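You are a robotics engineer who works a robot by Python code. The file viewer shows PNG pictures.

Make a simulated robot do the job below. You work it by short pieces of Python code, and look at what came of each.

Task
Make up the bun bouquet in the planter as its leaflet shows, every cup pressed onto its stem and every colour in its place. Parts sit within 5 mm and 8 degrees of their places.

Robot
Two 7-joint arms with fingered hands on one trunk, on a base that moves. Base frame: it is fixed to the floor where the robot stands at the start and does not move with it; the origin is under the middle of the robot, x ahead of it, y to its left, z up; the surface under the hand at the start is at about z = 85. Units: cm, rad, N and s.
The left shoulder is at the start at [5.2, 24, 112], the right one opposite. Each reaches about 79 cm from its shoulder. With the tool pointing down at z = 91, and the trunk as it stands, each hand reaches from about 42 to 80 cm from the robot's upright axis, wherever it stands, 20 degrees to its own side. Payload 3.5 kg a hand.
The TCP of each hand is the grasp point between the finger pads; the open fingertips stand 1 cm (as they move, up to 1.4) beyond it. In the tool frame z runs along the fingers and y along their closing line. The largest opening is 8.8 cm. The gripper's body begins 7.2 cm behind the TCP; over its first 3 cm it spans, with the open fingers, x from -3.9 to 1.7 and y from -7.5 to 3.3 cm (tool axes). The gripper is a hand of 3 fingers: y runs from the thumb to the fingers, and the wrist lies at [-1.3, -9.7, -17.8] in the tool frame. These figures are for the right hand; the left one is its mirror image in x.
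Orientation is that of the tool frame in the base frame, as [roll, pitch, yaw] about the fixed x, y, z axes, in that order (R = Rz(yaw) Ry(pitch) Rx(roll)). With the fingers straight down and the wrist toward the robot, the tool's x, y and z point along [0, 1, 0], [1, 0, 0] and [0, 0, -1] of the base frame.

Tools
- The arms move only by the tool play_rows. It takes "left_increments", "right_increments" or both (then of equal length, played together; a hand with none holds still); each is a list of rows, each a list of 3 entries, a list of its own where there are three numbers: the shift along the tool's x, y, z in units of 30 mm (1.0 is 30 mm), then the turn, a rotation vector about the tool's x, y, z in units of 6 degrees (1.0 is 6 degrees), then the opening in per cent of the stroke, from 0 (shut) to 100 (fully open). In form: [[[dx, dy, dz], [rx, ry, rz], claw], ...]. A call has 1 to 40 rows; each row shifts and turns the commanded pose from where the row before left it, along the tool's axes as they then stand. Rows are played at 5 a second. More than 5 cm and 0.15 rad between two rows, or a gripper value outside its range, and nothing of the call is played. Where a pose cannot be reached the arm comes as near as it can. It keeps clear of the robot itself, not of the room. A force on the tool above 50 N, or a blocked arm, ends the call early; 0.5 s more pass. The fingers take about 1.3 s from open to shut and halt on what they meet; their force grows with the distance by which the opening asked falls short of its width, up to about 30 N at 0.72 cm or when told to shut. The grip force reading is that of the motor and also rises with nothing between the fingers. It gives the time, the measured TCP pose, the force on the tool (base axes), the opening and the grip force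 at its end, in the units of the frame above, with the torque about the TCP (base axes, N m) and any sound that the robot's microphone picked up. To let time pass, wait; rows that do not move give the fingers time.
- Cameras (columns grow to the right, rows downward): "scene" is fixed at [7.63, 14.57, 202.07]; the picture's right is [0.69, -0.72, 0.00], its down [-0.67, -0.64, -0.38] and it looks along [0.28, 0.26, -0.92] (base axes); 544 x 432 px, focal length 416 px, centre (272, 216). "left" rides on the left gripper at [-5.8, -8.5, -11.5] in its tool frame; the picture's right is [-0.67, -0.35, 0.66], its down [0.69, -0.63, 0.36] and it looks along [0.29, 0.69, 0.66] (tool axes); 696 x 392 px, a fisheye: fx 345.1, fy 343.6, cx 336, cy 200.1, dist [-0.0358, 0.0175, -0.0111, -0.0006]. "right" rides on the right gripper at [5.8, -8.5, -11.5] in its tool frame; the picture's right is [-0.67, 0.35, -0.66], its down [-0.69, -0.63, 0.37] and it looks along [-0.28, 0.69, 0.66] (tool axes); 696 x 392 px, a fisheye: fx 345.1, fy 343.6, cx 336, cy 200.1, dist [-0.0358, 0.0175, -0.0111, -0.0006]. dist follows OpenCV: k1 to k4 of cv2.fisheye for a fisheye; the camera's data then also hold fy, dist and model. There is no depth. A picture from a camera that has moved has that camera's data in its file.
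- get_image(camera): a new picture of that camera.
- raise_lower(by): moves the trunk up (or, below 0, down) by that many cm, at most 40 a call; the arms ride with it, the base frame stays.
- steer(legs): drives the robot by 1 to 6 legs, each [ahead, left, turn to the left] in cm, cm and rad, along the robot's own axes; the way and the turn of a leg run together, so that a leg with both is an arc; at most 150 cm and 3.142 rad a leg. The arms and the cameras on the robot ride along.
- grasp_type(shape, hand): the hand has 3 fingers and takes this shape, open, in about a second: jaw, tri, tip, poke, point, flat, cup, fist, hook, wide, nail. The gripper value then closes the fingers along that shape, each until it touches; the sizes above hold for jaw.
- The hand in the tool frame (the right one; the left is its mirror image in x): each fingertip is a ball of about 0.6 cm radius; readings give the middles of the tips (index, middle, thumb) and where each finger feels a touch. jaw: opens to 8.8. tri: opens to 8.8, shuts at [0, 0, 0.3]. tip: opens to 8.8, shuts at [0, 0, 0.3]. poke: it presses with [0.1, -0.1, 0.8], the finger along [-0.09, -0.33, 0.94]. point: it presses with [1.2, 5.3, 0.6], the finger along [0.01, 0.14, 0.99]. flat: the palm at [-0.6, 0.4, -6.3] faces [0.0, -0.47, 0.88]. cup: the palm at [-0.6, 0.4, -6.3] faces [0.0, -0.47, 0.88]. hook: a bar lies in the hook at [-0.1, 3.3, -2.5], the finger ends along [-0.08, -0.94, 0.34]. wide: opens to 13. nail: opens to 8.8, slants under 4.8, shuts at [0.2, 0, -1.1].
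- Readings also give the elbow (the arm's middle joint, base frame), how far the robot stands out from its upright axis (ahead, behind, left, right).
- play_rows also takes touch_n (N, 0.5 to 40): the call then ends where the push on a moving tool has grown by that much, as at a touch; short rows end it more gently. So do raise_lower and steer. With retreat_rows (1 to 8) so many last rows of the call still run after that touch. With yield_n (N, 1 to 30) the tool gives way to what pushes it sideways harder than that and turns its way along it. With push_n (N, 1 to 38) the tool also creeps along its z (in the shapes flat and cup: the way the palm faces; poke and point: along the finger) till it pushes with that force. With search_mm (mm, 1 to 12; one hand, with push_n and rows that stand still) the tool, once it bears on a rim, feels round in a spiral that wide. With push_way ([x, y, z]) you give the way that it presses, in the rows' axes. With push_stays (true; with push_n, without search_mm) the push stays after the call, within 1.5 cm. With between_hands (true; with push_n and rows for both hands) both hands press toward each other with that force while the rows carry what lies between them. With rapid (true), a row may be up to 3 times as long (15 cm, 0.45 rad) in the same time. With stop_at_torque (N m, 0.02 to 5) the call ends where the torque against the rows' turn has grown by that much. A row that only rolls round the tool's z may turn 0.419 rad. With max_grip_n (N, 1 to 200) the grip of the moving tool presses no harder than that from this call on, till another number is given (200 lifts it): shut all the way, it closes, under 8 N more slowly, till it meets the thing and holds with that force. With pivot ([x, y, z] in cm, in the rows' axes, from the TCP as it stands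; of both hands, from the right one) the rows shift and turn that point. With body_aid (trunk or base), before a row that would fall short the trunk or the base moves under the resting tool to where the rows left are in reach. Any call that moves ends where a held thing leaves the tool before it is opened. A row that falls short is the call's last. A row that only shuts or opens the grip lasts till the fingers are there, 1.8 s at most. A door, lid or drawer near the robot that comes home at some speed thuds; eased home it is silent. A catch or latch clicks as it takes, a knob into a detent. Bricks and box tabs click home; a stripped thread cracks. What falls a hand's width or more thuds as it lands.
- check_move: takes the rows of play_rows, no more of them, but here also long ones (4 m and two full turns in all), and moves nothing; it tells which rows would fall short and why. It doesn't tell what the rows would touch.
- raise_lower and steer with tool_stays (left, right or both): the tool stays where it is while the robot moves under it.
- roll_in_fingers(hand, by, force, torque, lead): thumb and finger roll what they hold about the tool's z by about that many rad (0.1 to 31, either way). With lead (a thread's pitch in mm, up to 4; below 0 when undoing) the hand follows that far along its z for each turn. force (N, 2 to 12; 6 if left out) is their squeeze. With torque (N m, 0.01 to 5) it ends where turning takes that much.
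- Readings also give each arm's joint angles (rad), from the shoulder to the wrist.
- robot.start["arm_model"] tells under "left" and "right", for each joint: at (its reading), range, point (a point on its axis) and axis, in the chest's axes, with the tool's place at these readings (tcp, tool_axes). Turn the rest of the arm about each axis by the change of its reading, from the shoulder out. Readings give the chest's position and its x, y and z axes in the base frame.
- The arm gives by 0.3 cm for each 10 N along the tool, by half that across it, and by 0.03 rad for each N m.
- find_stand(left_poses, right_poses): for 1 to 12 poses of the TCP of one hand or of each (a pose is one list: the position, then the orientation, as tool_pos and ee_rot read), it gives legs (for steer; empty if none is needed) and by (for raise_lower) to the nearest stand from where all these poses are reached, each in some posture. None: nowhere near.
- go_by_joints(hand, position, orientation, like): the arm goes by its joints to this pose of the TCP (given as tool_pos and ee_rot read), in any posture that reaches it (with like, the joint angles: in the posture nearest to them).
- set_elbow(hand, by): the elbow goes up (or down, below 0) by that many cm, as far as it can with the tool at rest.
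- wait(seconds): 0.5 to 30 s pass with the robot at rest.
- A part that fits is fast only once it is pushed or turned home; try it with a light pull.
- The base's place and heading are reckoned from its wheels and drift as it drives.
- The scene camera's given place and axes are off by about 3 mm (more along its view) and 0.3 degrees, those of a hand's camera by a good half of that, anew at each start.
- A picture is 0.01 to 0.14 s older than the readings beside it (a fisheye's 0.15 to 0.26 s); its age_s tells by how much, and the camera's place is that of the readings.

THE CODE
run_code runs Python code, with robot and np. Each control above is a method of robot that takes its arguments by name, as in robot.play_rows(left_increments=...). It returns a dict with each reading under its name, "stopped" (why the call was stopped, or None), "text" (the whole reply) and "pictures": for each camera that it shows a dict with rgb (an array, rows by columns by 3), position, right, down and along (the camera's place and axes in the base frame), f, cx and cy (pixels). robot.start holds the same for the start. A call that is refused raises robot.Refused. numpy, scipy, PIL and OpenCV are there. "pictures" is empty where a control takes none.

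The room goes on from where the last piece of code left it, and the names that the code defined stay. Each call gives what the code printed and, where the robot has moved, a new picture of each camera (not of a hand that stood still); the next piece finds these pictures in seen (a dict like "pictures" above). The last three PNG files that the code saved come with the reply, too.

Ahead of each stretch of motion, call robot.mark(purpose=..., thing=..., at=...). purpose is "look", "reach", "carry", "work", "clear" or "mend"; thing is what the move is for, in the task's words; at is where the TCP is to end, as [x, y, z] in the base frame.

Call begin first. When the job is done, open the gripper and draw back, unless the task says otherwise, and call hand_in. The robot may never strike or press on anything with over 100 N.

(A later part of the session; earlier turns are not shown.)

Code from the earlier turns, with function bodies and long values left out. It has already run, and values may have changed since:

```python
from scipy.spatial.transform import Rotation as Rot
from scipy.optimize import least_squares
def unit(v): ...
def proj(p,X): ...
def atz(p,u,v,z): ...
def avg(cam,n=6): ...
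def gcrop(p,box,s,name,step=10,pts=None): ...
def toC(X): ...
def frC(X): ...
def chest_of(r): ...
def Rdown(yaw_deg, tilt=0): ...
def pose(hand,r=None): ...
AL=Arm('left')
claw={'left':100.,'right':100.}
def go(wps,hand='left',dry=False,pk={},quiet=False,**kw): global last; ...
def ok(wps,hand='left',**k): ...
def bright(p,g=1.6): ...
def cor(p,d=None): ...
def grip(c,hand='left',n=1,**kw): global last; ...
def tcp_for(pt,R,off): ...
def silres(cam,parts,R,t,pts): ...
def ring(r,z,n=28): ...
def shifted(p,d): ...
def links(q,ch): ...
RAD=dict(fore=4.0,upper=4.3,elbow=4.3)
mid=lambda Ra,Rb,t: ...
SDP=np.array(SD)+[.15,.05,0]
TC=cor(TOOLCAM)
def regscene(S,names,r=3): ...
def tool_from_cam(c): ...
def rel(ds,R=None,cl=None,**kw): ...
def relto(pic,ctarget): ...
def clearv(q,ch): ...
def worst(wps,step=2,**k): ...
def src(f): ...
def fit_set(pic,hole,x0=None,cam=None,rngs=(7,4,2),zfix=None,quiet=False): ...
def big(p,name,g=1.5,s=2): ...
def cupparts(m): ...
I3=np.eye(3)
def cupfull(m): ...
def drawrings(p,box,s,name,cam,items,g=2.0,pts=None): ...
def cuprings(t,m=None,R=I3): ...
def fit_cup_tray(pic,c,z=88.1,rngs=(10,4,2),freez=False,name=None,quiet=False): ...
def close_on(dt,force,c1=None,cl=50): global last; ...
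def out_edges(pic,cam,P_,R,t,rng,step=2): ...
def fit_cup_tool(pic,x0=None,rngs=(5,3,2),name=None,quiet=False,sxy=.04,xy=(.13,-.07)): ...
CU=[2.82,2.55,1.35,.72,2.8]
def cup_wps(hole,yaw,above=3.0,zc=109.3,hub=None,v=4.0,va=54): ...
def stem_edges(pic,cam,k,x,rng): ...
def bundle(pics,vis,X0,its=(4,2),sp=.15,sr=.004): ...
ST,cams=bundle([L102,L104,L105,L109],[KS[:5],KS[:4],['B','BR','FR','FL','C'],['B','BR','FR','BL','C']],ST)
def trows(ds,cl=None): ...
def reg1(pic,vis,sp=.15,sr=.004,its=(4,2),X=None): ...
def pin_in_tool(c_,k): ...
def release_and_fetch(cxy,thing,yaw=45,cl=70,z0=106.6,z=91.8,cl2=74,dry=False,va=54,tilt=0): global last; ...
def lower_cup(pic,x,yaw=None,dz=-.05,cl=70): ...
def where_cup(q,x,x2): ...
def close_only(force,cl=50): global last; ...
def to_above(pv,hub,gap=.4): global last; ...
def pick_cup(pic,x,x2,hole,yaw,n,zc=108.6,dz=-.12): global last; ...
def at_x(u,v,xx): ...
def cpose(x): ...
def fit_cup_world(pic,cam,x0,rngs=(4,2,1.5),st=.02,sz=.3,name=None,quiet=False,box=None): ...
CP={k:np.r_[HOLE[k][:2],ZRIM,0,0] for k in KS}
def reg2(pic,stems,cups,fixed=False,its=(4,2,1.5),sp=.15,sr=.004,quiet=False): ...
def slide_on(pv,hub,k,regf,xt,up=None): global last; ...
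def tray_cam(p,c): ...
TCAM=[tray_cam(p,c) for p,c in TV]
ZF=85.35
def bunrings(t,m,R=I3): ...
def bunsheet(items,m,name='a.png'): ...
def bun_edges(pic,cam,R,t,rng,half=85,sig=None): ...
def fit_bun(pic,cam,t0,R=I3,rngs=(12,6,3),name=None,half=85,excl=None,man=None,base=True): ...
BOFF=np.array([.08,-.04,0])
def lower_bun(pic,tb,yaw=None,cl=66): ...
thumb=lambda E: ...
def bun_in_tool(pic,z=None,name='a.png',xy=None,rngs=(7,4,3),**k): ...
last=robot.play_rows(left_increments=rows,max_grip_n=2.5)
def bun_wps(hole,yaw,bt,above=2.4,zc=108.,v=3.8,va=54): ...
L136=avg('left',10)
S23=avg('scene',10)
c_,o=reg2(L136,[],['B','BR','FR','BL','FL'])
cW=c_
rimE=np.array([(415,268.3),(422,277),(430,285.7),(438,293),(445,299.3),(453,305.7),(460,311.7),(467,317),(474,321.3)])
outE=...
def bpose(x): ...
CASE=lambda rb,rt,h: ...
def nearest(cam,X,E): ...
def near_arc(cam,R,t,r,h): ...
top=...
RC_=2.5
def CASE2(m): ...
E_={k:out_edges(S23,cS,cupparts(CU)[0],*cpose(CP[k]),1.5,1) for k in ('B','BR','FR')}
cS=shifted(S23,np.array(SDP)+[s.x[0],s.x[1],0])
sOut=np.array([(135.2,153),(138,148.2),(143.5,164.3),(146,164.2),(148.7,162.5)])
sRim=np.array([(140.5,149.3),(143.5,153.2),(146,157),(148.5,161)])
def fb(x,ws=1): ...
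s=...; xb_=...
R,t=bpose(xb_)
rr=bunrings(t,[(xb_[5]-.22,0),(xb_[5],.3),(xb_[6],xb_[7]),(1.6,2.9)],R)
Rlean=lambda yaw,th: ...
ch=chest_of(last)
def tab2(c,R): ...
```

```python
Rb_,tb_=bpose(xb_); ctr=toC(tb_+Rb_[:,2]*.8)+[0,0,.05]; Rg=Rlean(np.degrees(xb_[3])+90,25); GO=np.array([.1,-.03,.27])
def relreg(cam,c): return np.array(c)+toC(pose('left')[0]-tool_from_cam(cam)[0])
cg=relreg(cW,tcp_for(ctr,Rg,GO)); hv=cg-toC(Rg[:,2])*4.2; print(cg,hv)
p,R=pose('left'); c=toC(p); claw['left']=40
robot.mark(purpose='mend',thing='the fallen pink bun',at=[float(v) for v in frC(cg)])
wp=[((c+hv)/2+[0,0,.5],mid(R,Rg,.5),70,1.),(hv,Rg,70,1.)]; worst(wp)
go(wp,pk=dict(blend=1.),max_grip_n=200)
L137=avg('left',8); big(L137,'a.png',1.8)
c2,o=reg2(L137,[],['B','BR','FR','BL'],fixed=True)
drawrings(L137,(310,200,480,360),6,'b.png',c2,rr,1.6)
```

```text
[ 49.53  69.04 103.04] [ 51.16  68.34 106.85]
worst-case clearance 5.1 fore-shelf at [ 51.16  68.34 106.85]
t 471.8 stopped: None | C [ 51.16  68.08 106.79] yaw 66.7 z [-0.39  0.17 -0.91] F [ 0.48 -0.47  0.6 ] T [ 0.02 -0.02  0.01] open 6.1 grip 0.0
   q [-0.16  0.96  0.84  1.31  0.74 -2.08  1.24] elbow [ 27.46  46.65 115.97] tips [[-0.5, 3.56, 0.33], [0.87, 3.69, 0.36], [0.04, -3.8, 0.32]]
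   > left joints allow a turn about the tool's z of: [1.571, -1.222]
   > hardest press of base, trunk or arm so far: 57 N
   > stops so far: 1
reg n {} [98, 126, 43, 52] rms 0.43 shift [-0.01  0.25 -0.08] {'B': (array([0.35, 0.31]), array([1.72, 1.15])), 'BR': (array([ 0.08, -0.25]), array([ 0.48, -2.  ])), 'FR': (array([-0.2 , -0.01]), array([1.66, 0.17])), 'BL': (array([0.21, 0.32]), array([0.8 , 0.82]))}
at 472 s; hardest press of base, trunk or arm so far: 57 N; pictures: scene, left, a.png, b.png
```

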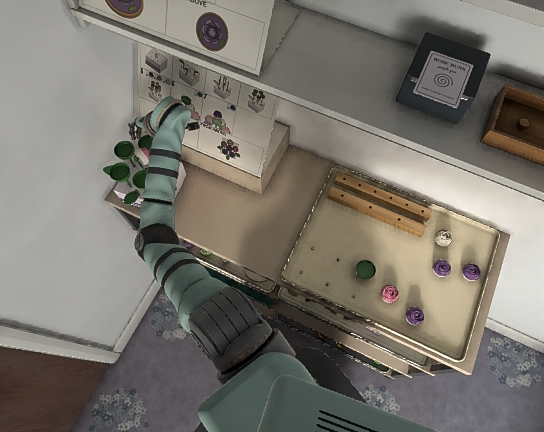

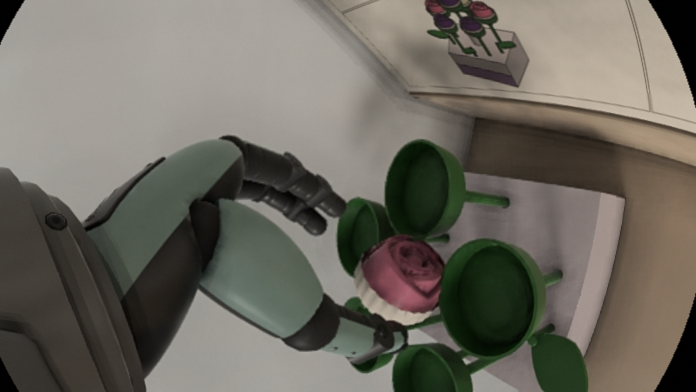

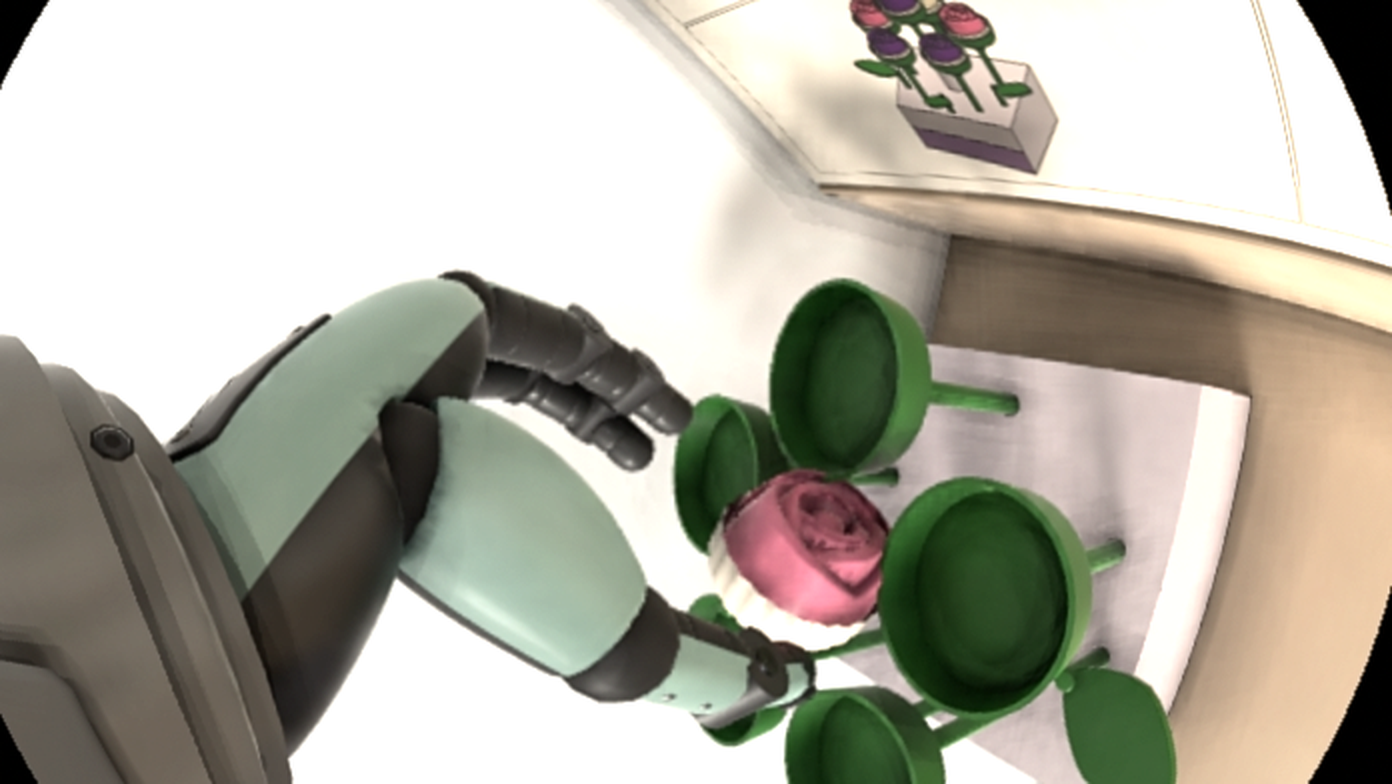

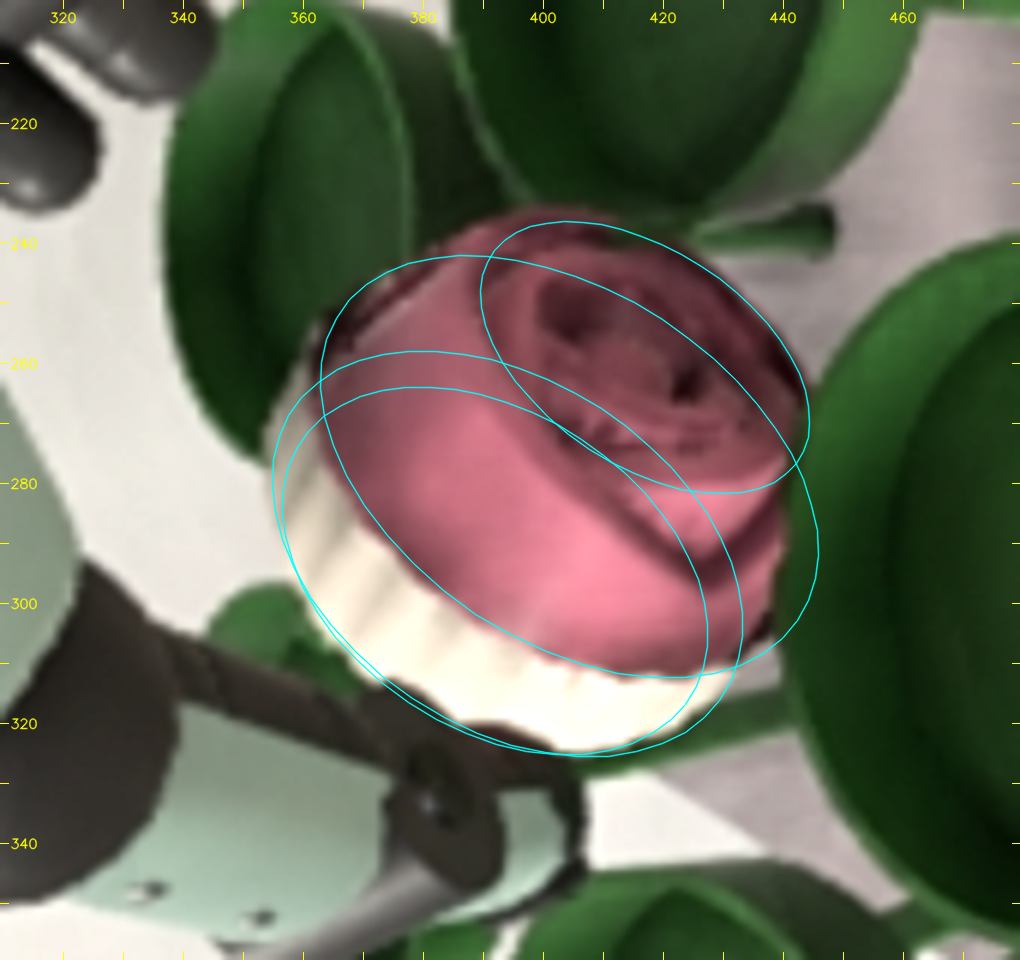

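```python
rim2=np.array([(361.7,263),(364,276),(372,288.5),(383,299),(395,306),(410,310.3),(425,311),(435,307.5)]); out2=np.array([(356,266),(353.5,276),(356,290),(360,299),(366,308)])
def fb2(x):
    R,t=bpose(x); return np.r_[fb(x,1),silres(c2,CASE2(x[5:8]),R,t,out2)/.7,nearest(c2,near_arc(c2,R,t,x[6]-.04,x[7]),rim2)/.7]
s=least_squares(fb2,xb_,loss='soft_l1'); xb_=s.x; print(xb_[:3],np.degrees(xb_[3:5]),xb_[5:],np.std(s.fun))
Rb_,tb_=bpose(xb_); ctr=toC(tb_+Rb_[:,2]*.8); Rg=pose('left')[1]
cg=relreg(c2,tcp_for(ctr,Rg,GO)); zt_=toC(Rg[:,2]); print(ctr,cg)
go([(cg-zt_*2.4,Rg,None,1.),(cg-zt_*.6,Rg,None,.9),(cg,Rg,None,.4)],pk=dict(blend=.8),touch_n=3)
L138=avg('left',6); c3,o=reg2(L138,[],['B','BR','FR'],fixed=True); pt_,Rt_=tool_from_cam(c3); gv=Rt_.T@(frC(ctr)-pt_); print('bun centre in tool',gv)
rr=bunrings(tb_,[(xb_[5]-.22,0),(xb_[6],xb_[7]),(1.6,2.9)],Rb_); drawrings(L138,(290,190,460,350),6,'b.png',c3,rr,1.6)
```

```text
[ 48.6   69.4  102.87] [-23.61   0.44] [2.43 2.49 1.58] 1.052838771354556
[ 49.33  69.08 102.87] [ 49.44  68.88 103.11]
t 474.0 stopped: None | C [ 49.33  69.06 103.06] yaw 66.8 z [-0.39  0.17 -0.91] F [ 0.57 -0.18 -0.3 ] T [ 0.01 -0.   -0.01] open 6.1 grip 0.0
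   q [-0.23  0.92  0.83  1.3   0.7  -1.96  1.22] elbow [ 25.19  46.64 115.05] tips [[-0.5, 3.56, 0.33], [0.87, 3.69, 0.36], [0.04, -3.8, 0.32]]
   > left joints allow a turn about the tool's z of: [1.571, -1.222]
   > hardest press of base, trunk or arm so far: 57 N
   > stops so far: 1
reg n {} [118, 164, 26] rms 0.45 shift [ 0.04 -0.08  0.11] {'B': (array([0.35, 0.31]), array([1.76, 1.  ])), 'BR': (array([ 0.08, -0.25]), array([ 0.53, -2.01])), 'FR': (array([-0.2 , -0.01]), array([1.68, 0.16]))}
bun centre in tool [0.   0.06 0.43]
at 474 s; hardest press of base, trunk or arm so far: 57 N; pictures: scene, left, b.png
```

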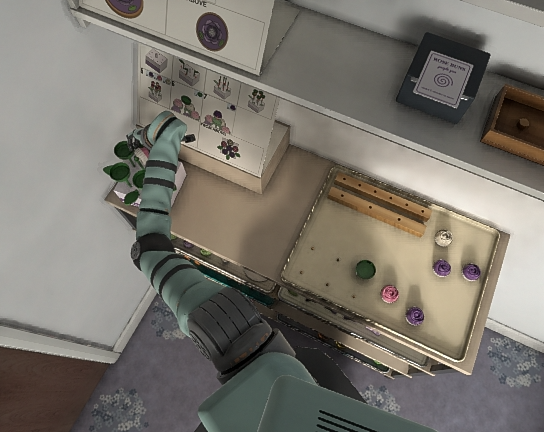

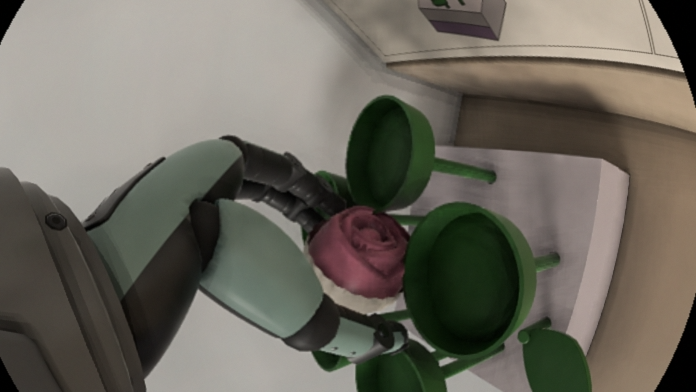

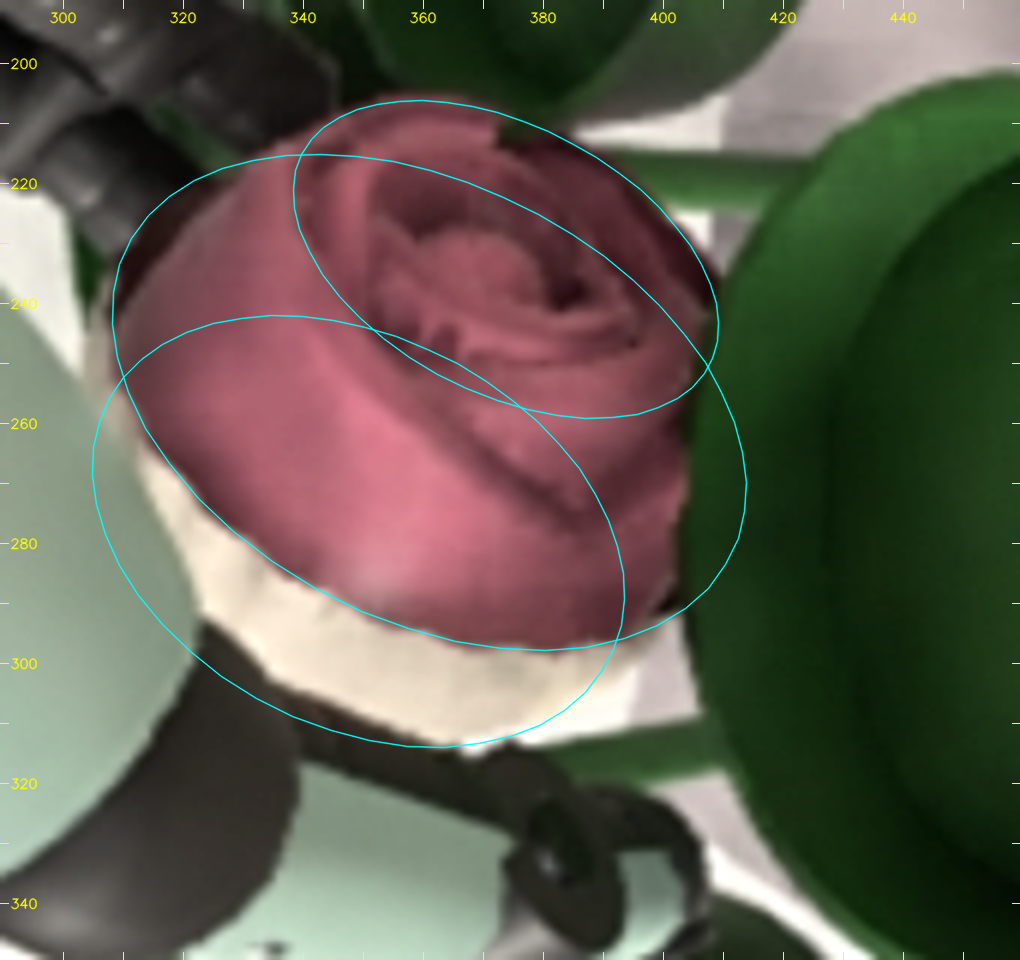

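```python
close_on([-.04,.05,.16],4,cl=40)
L139=avg('left',6); c3,o=reg2(L139,[],['B','BR','FR'],fixed=False); pt_,Rt_=tool_from_cam(c3); gv=Rt_.T@(frC(ctr)-pt_); print('old bun centre in tool',gv)
drawrings(L139,(290,190,460,350),6,'b.png',c3,rr,1.6)
```

```text
t 475.6 stopped: None | C [ 49.39  69.02 102.85] yaw 66.8 z [-0.39  0.17 -0.91] F [-0.16  0.16  1.  ] T [0.01 0.04 0.  ] open 4.21 grip 4.4
   q [-0.23  0.91  0.83  1.3   0.7  -1.95  1.22] elbow [ 25.11  46.45 115.01] tips [[-0.41, 2.81, 0.41], [0.98, 2.6, 0.34], [-0.03, -2.76, 0.29]]
   > left_touch: [[-0.52, 2.41, 0.3], [0.69, 2.08, 0.15], [0.01, -2.33, 0.27]]
   > left joints allow a turn about the tool's z of: [1.571, -1.222]
   > hardest press of base, trunk or arm so far: 57 N
   > stops so far: 1
reg n {} [118, 168, 29] rms 0.37 shift [-0.02  0.04  0.04] {'B': (array([0.35, 0.3 ]), array([1.61, 1.11])), 'BR': (array([ 0.12, -0.31]), array([ 0.8 , -2.48])), 'FR': (array([-0.18, -0.09]), array([ 1.17, -0.23]))}
old bun centre in tool [0.06 0.05 0.12]
at 476 s; hardest press of base, trunk or arm so far: 57 N; pictures: scene, left, b.png
```

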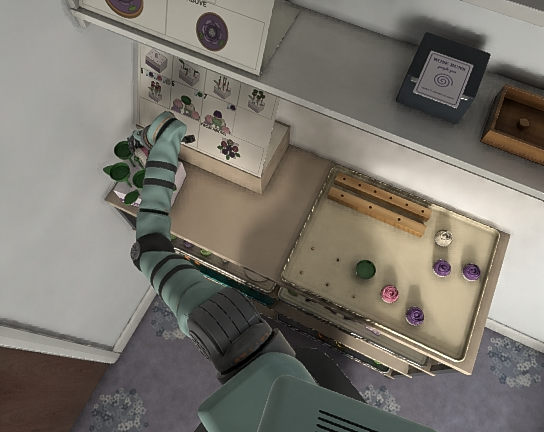

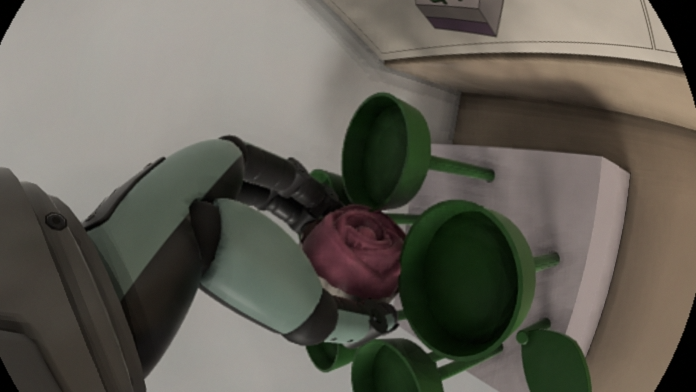

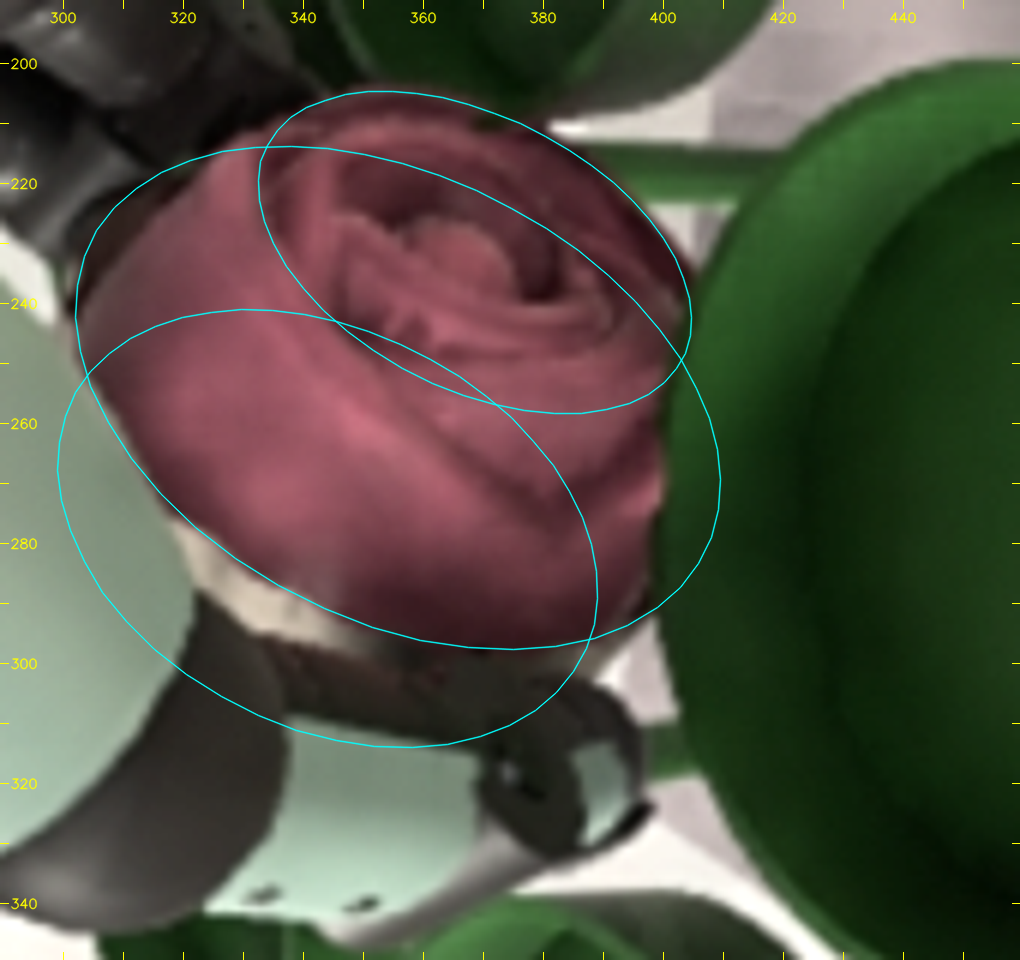

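```python
p,R=pose('left'); c=toC(p); Rs=Rlean(35,-50); cset=np.array([57.,11,ZF+1.75+1.2])
wp=[(c+[.15,-.07,1.,],R,None,.6),(c+[.6,-.3,5.2],R,None,1.6)]
wp2=[(c+[1.5,-6,6.3],mid(R,Rs,.05),None,2.8),([53,50,106],mid(R,Rs,.25),None,3.6),([55,31,99],mid(R,Rs,.7),None,3.6),(cset+[0,1.5,3],Rs,None,3.),(cset,Rs,None,1.5)]
worst(wp+wp2,blend=1.3); print(ok(wp+wp2,blend=1.3))
go(wp,pk=dict(blend=1.))
L140=avg('left',4); gcrop(bright(L140,1.6),(290,190,460,350),6,'b.png')
```

```text
worst-case clearance 4.7 fore-shelf at [ 50.74  64.   108.87]
(True, 27)
t 477.2 stopped: None | C [ 50.12  68.73 108.32] yaw 66.8 z [-0.39  0.17 -0.91] F [ 0.55 -0.91 -0.8 ] T [-0.01 -0.02  0.01] open 4.18 grip 4.0
   q [-0.19  0.97  0.89  1.35  0.77 -2.12  1.23] elbow [ 26.51  46.89 116.16] tips [[-0.41, 2.81, 0.41], [0.98, 2.6, 0.34], [0.02, -2.77, 0.21]]
   > left_touch: [[-0.62, 2.33, 0.28], [0.66, 2.08, 0.23], [0.01, -2.31, 0.34]]
   > left joints allow a turn about the tool's z of: [1.571, -1.222]
   > hardest press of base, trunk or arm so far: 57 N
   > stops so far: 1
at 477 s; hardest press of base, trunk or arm so far: 57 N; pictures: scene, left, b.png
```

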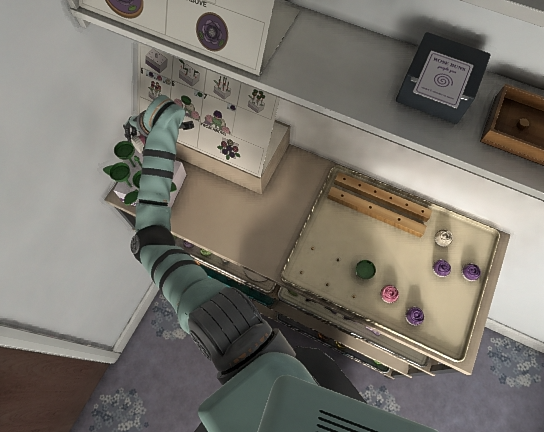

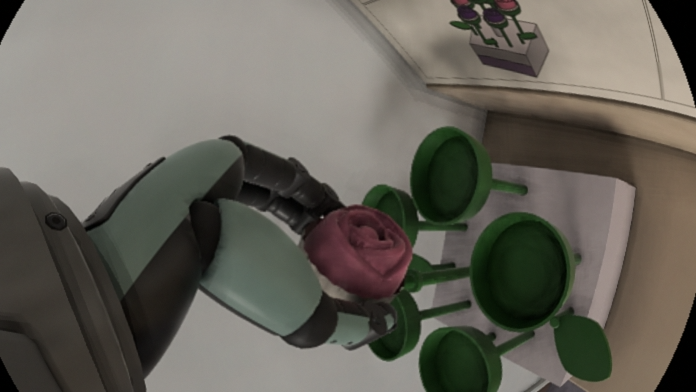

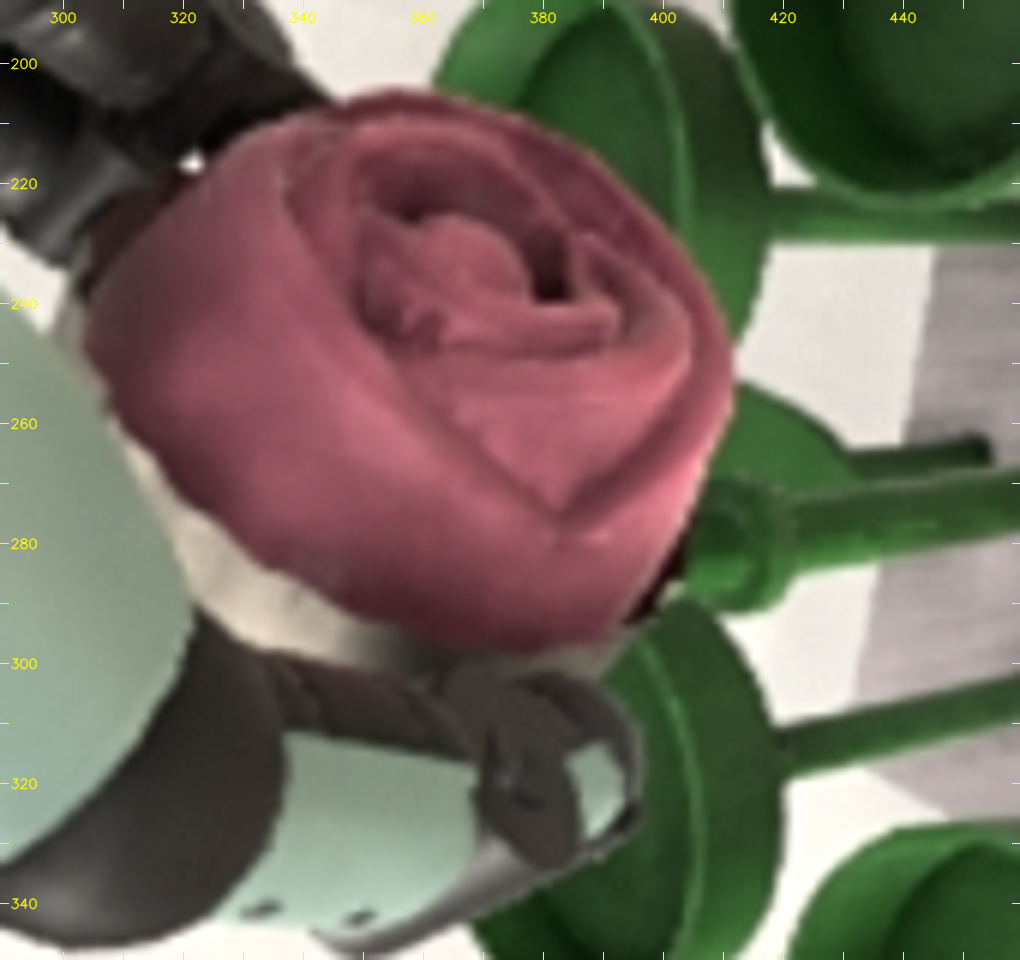

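```python
p,R=pose('left'); c=toC(p); Rs=Rlean(62,-50); cset=np.array([52.,41.5,ZF+2.4])
wp=[(c+[1,-6,.3],mid(R,Rs,.1),None,3.),([52,54,104.5],mid(R,Rs,.33),None,4),([52,46,96],mid(R,Rs,.7),None,4),(cset+[0,.6,2.2],Rs,None,3.4),(cset,Rs,None,1.6)]
worst(wp,blend=1.1)
robot.mark(purpose='mend',thing='the pink bun, upright onto the counter',at=[float(v) for v in frC(cset-[0,0,1])])
go(wp,pk=dict(blend=1.1))
L141=avg('left',3); gcrop(bright(L141,1.6),(290,190,460,350),6,'b.png')
```

```text
worst-case clearance 5.1 fore-shelf at [ 51.2   61.8  108.08]
t 481.2 stopped: None | C [51.91 41.34 87.72] yaw 61.9 z [ 0.68 -0.36 -0.64] F [ 0.07 -0.76 -1.1 ] T [0.02 0.   0.  ] open 4.14 grip 3.9
   q [-0.51  0.13  0.57  1.79  0.36 -0.48  1.42] elbow [  7.36  32.39 104.47] tips [[-0.44, 2.7, 0.35], [0.91, 2.54, 0.32], [-0.14, -2.78, 0.13]]
   > left_touch: [[-0.56, 2.35, 0.22], [0.62, 2.17, 0.26], [-0.09, -2.24, 0.21]]
   > left joints allow a turn about the tool's z of: [5.236, -2.793]
   > hardest press of base, trunk or arm so far: 57 N
   > stops so far: 1
at 481 s; hardest press of base, trunk or arm so far: 57 N; pictures: scene, left, b.png
```

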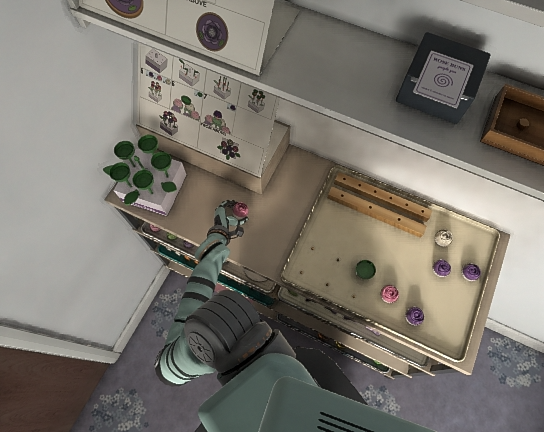

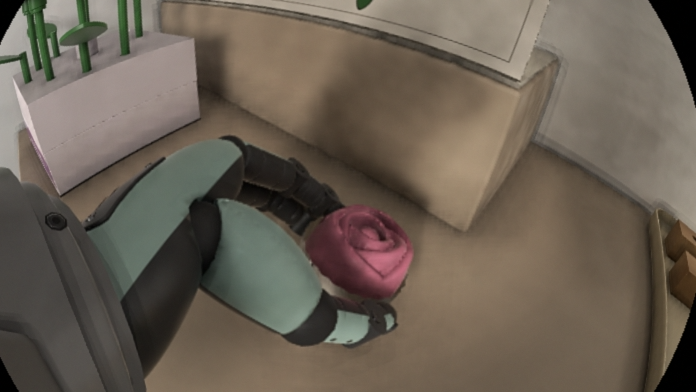

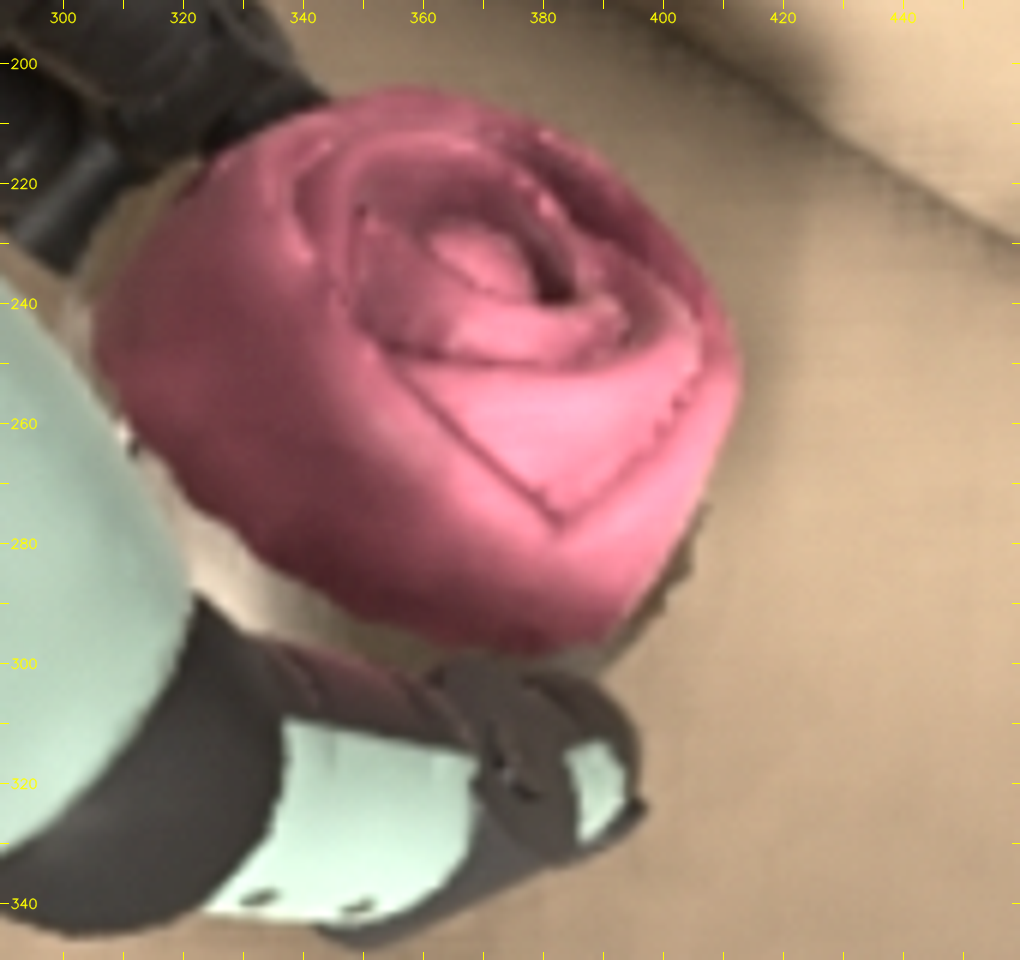

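```python
rel([(0,0,-.6,.4),(0,0,-1.35,.2)],touch_n=1.5)
grip(74,max_grip_n=200)
L142=avg('left',4); gcrop(bright(L142,1.6),(290,190,460,350),6,'b.png')
```

```text
t 482.9 stopped: stopped in row 6 (left hand): the force on the tool changed by as much as was asked; the commanded pose now lies on the row's line, as far along as the tool got | C [51.85 41.34 86.61] yaw 62.0 z [ 0.68 -0.36 -0.64] F [ 0.41 -0.03  1.  ] T [ 0.02 -0.02  0.  ] open 4.07 grip 4.1
   q [-0.5   0.13  0.57  1.75  0.35 -0.44  1.4 ] elbow [  7.48  32.55 104.68] tips [[-0.49, 2.61, 0.29], [0.96, 2.47, 0.32], [0.01, -2.83, 0.35]]
   > left_touch: [[-0.53, 2.31, 0.28], [0.99, 2.22, 0.7], [-0.02, -2.46, 0.27]]
   > left joints allow a turn about the tool's z of: [5.236, -2.793]
   > hardest press of base, trunk or arm so far: 57 N
   > stops so far: 1
   > stopped in row 6 (left hand): the force on the tool changed by as much as was asked; the commanded pose now lies on the row's line, as far along as the tool got
t 484.4 stopped: None | C [51.86 41.32 86.61] yaw 61.9 z [ 0.68 -0.36 -0.64] F [-0.66 -0.42 -0.2 ] T [ 0.02 -0.03  0.01] open 6.92 grip 0.0
   q [-0.5   0.13  0.57  1.74  0.35 -0.44  1.4 ] elbow [  7.48  32.55 104.68] tips [[-0.49, 3.8, 0.38], [0.89, 3.99, 0.44], [-0.04, -3.93, 0.36]]
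   > left_touch: [-, [1.24, 4.11, 1.02], -]
   > left joints allow a turn about the tool's z of: [5.236, -2.793]
   > hardest press of base, trunk or arm so far: 57 N
   > stops so far: 1
at 484 s; hardest press of base, trunk or arm so far: 57 N; pictures: scene, left, b.png
```

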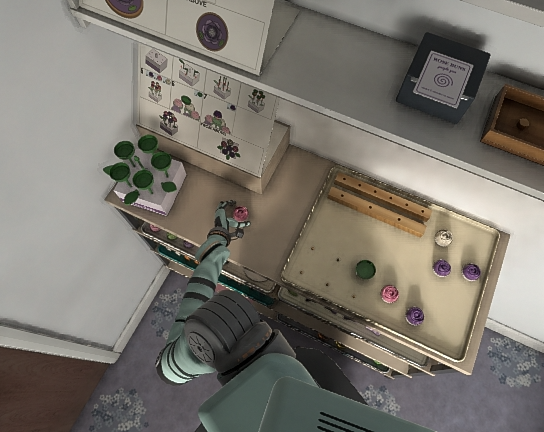

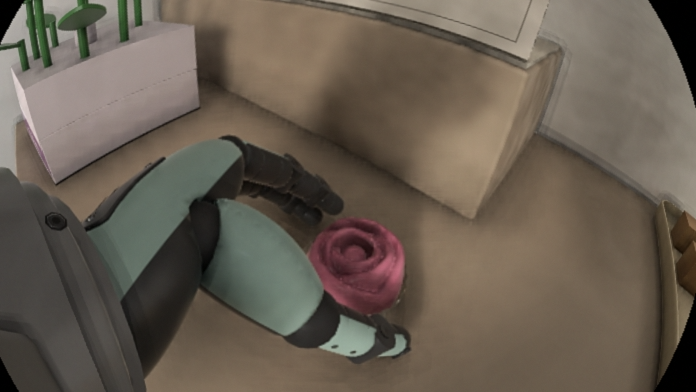

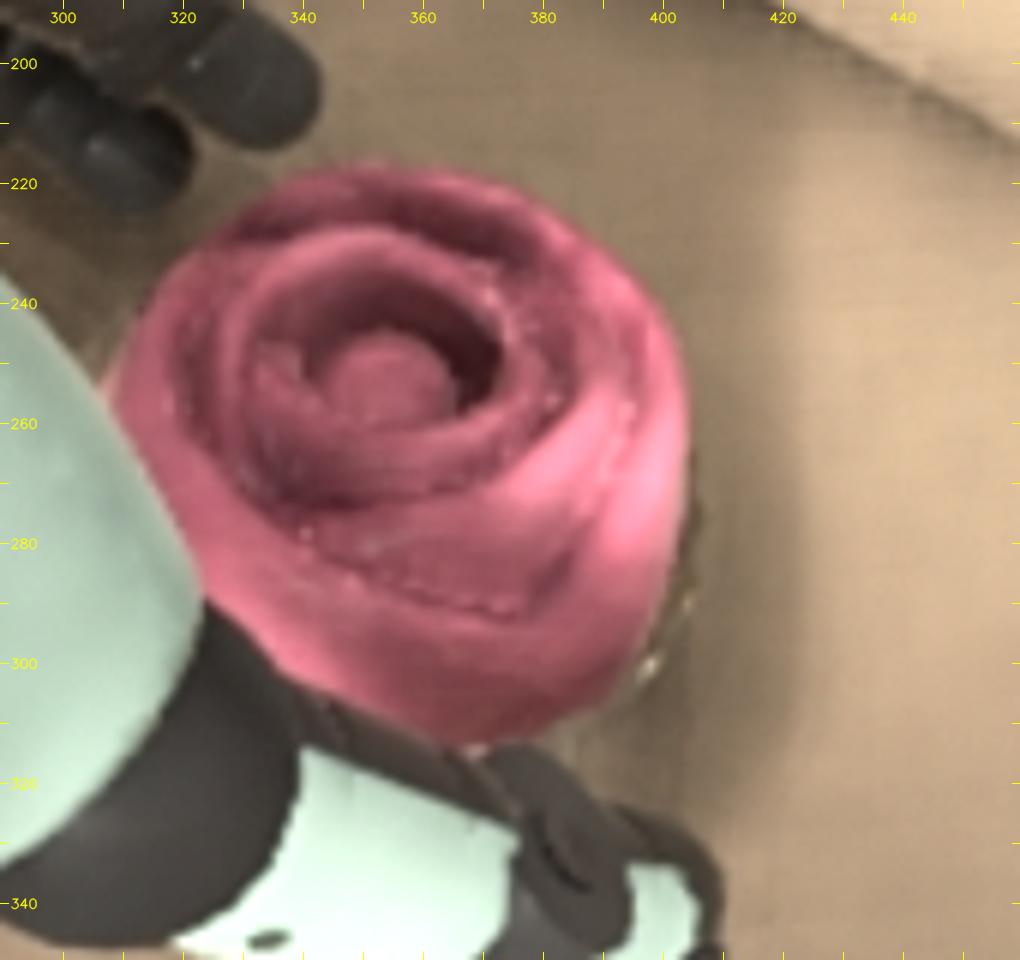

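```python
BM=[(2.22,0),(2.42,1.55),(1.7,2.9)]
bud=toC(atz(cor(L142),355,254,85.0+2.65)); print(bud)
p,R=pose('left'); c=toC(p); Rv=Rdown(58); HB=1.42
ct=relto(L142,tcp_for(np.r_[bud[:2],85.0+HB+.5],Rv,BOFF)); print(ct)
wp=[(c+[0,0,.45],R,None,.8),(ct,Rv,None,1)]; worst(wp)
robot.mark(purpose='mend',thing='a new grip on the pink bun',at=[float(v) for v in frC(ct-[0,0,.5])])
go(wp,pk=dict(blend=1.))
L143=avg('left',6); ZF=85.0; bt=bun_in_tool(L143)
```

```text
[51.48 40.91 87.65]
[51.63 41.03 86.99]
worst-case clearance 7.2 fore-counter at [51.86 41.32 86.85]
t 486.7 stopped: None | C [51.66 40.99 86.97] yaw 57.8 z [-0. -0. -1.] F [-0.09 -0.29 -0.1 ] T [ 0.02 -0.01  0.  ] open 6.76 grip 0.1
   q [-0.25  0.28  0.47  1.84  0.33 -1.67  1.55] elbow [ 16.96  33.37 102.91] tips [[-0.53, 3.85, 0.35], [0.84, 3.79, 0.3], [-0.04, -3.93, 0.36]]
   > left joints allow a turn about the tool's z of: [1.396, -2.094]
   > hardest press of base, trunk or arm so far: 57 N
   > stops so far: 1
bun [ 0.09 -0.08  1.94] n 44 rms 0.86
at 487 s; hardest press of base, trunk or arm so far: 57 N; pictures: scene, left, a.png
```

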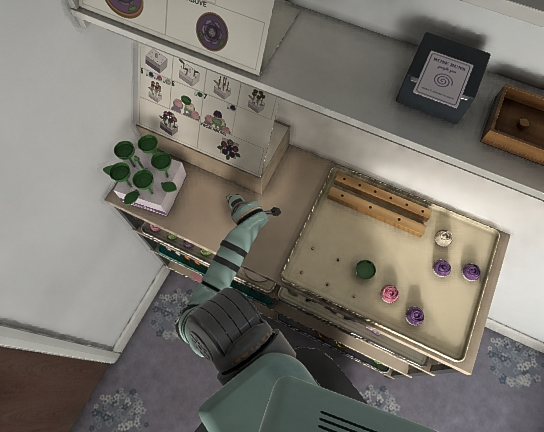

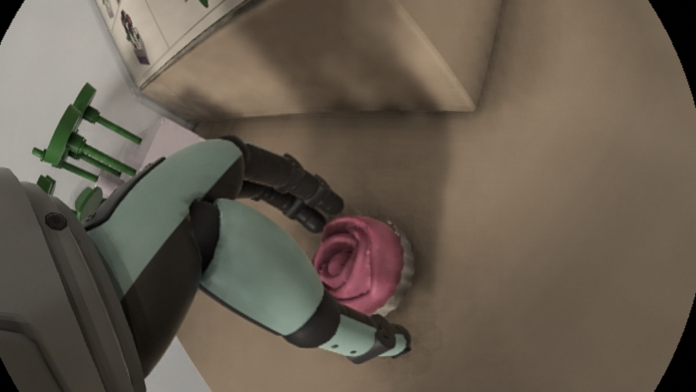

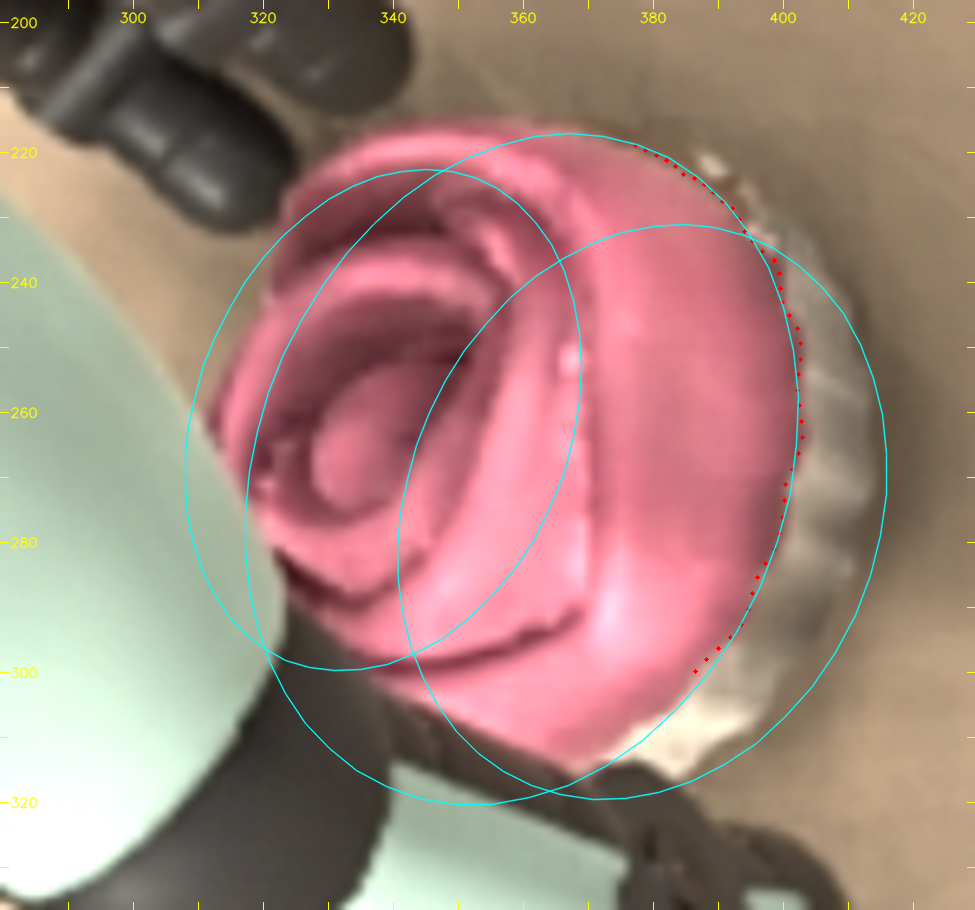

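```python
close_on([0.02,0.02,.5],3,c1=66,cl=40)
L144=avg('left',5); bt=bun_in_tool(L144)
```

```text
t 488.5 stopped: None | C [51.85 40.97 86.41] yaw 57.8 z [ 0. -0. -1.] F [ 0.64 -0.31  0.4 ] T [0.02 0.02 0.  ] open 4.42 grip 2.9
   q [-0.25  0.28  0.47  1.83  0.31 -1.65  1.55] elbow [ 16.44  33.34 103.1 ] tips [[-0.51, 2.67, 0.41], [0.89, 2.64, 0.31], [0.1, -2.91, 0.28]]
   > left_touch: [[-0.26, 2.27, 0.35], [1.0, 2.24, 0.35], [-0.04, -2.47, 0.35]]
   > left joints allow a turn about the tool's z of: [1.396, -2.094]
   > hardest press of base, trunk or arm so far: 57 N
   > stops so far: 1
bun [ 0.19 -0.23  1.37] n 43 rms 0.96
at 489 s; hardest press of base, trunk or arm so far: 57 N; pictures: scene, left, a.png
```

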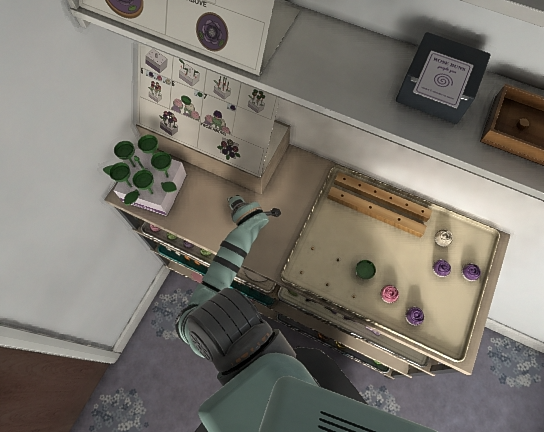

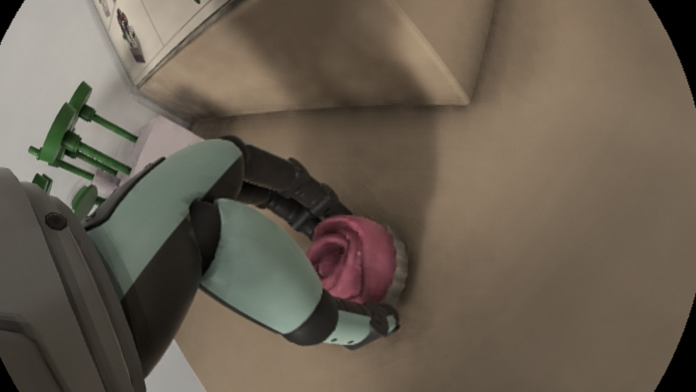

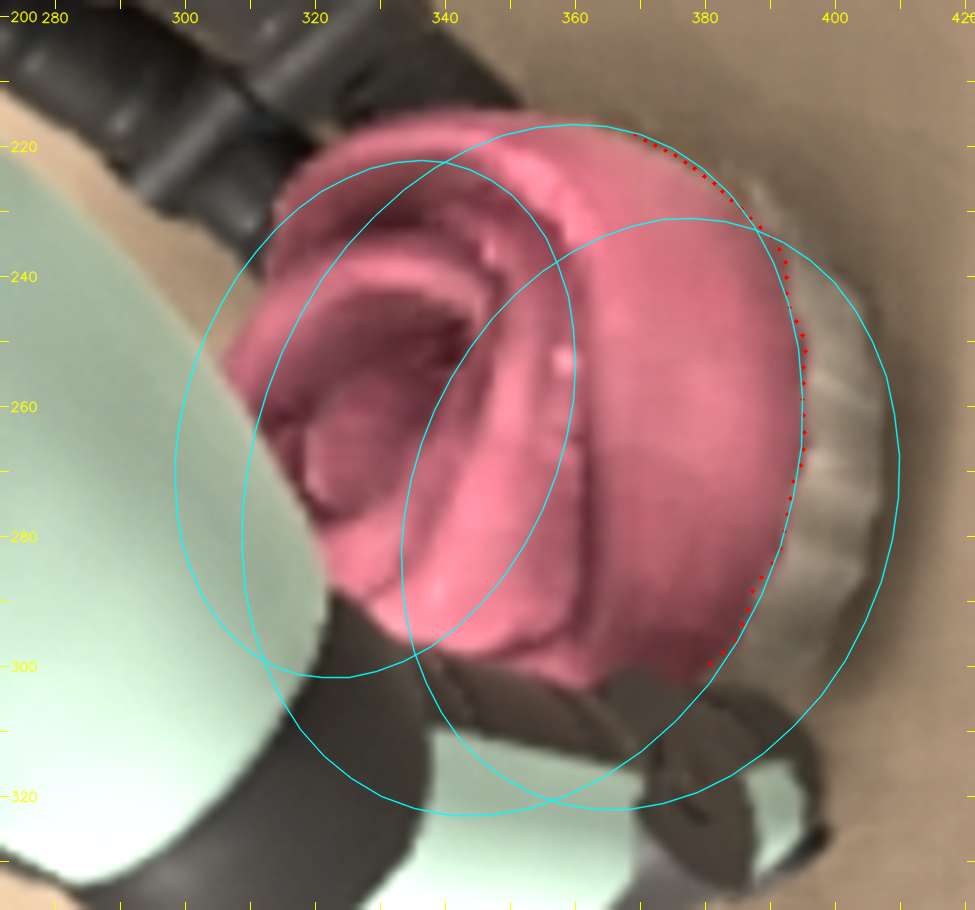

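```python
bt=np.array([.24,-.08,1.42]); bref=bun_in_tool(L144,z=1.42,name=None)
p,R=pose('left'); c=toC(p); Ri=Rdown(58); cab=tcp_for(CP['BL'][:3]+[0,0,2.4],Ri,bt)
wp=[(c+[0,0,2.],R,None,1.2),(c+[0,3,9],R,None,2.8),([51.5,51,104],Ri,None,3.6),([51,59,107.6],Ri,None,3.6),(np.r_[cab[:2]+[0.2,-1.2],107.3],Ri,None,3.),(cab,Ri,None,1.5)]
worst(wp,blend=1.5)
robot.mark(purpose='carry',thing='a pink bun to the back-left cup',at=[float(v) for v in frC(np.r_[CP['BL'][:2],102.9])])
go(wp,pk=dict(blend=1.5))
L145=avg('left',6); bt2=bun_in_tool(L145,z=1.42,xy=bref[:2]); big(L145,'b.png',1.8)
```

```text
bun [ 0.2  -0.2   1.42] n 43 rms 0.92
worst-case clearance 5.7 fore-shelf at [ 51.44  51.82 104.14]
t 493.5 stopped: None | C [ 49.39  75.7  105.8 ] yaw 58.3 z [-0.  0. -1.] F [1.23 0.24 0.  ] T [0.01 0.01 0.03] open 4.3 grip 3.0
   q [-0.28  0.94  1.23  1.11  0.87 -1.53  0.72] elbow [ 23.72  48.16 116.66] tips [[-0.58, 2.68, 0.35], [0.89, 2.64, 0.31], [0.1, -2.91, 0.28]]
   > left_touch: [[-0.38, 2.29, 0.36], [0.94, 2.23, 0.32], [0.05, -2.4, 0.23]]
   > left joints allow a turn about the tool's z of: [0.873, -1.222]
   > hardest press of base, trunk or arm so far: 57 N
   > stops so far: 1
bun [ 0.26 -0.14  1.42] n 42 rms 0.57
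at 494 s; hardest press of base, trunk or arm so far: 57 N; pictures: scene, left, a.png, b.png
```

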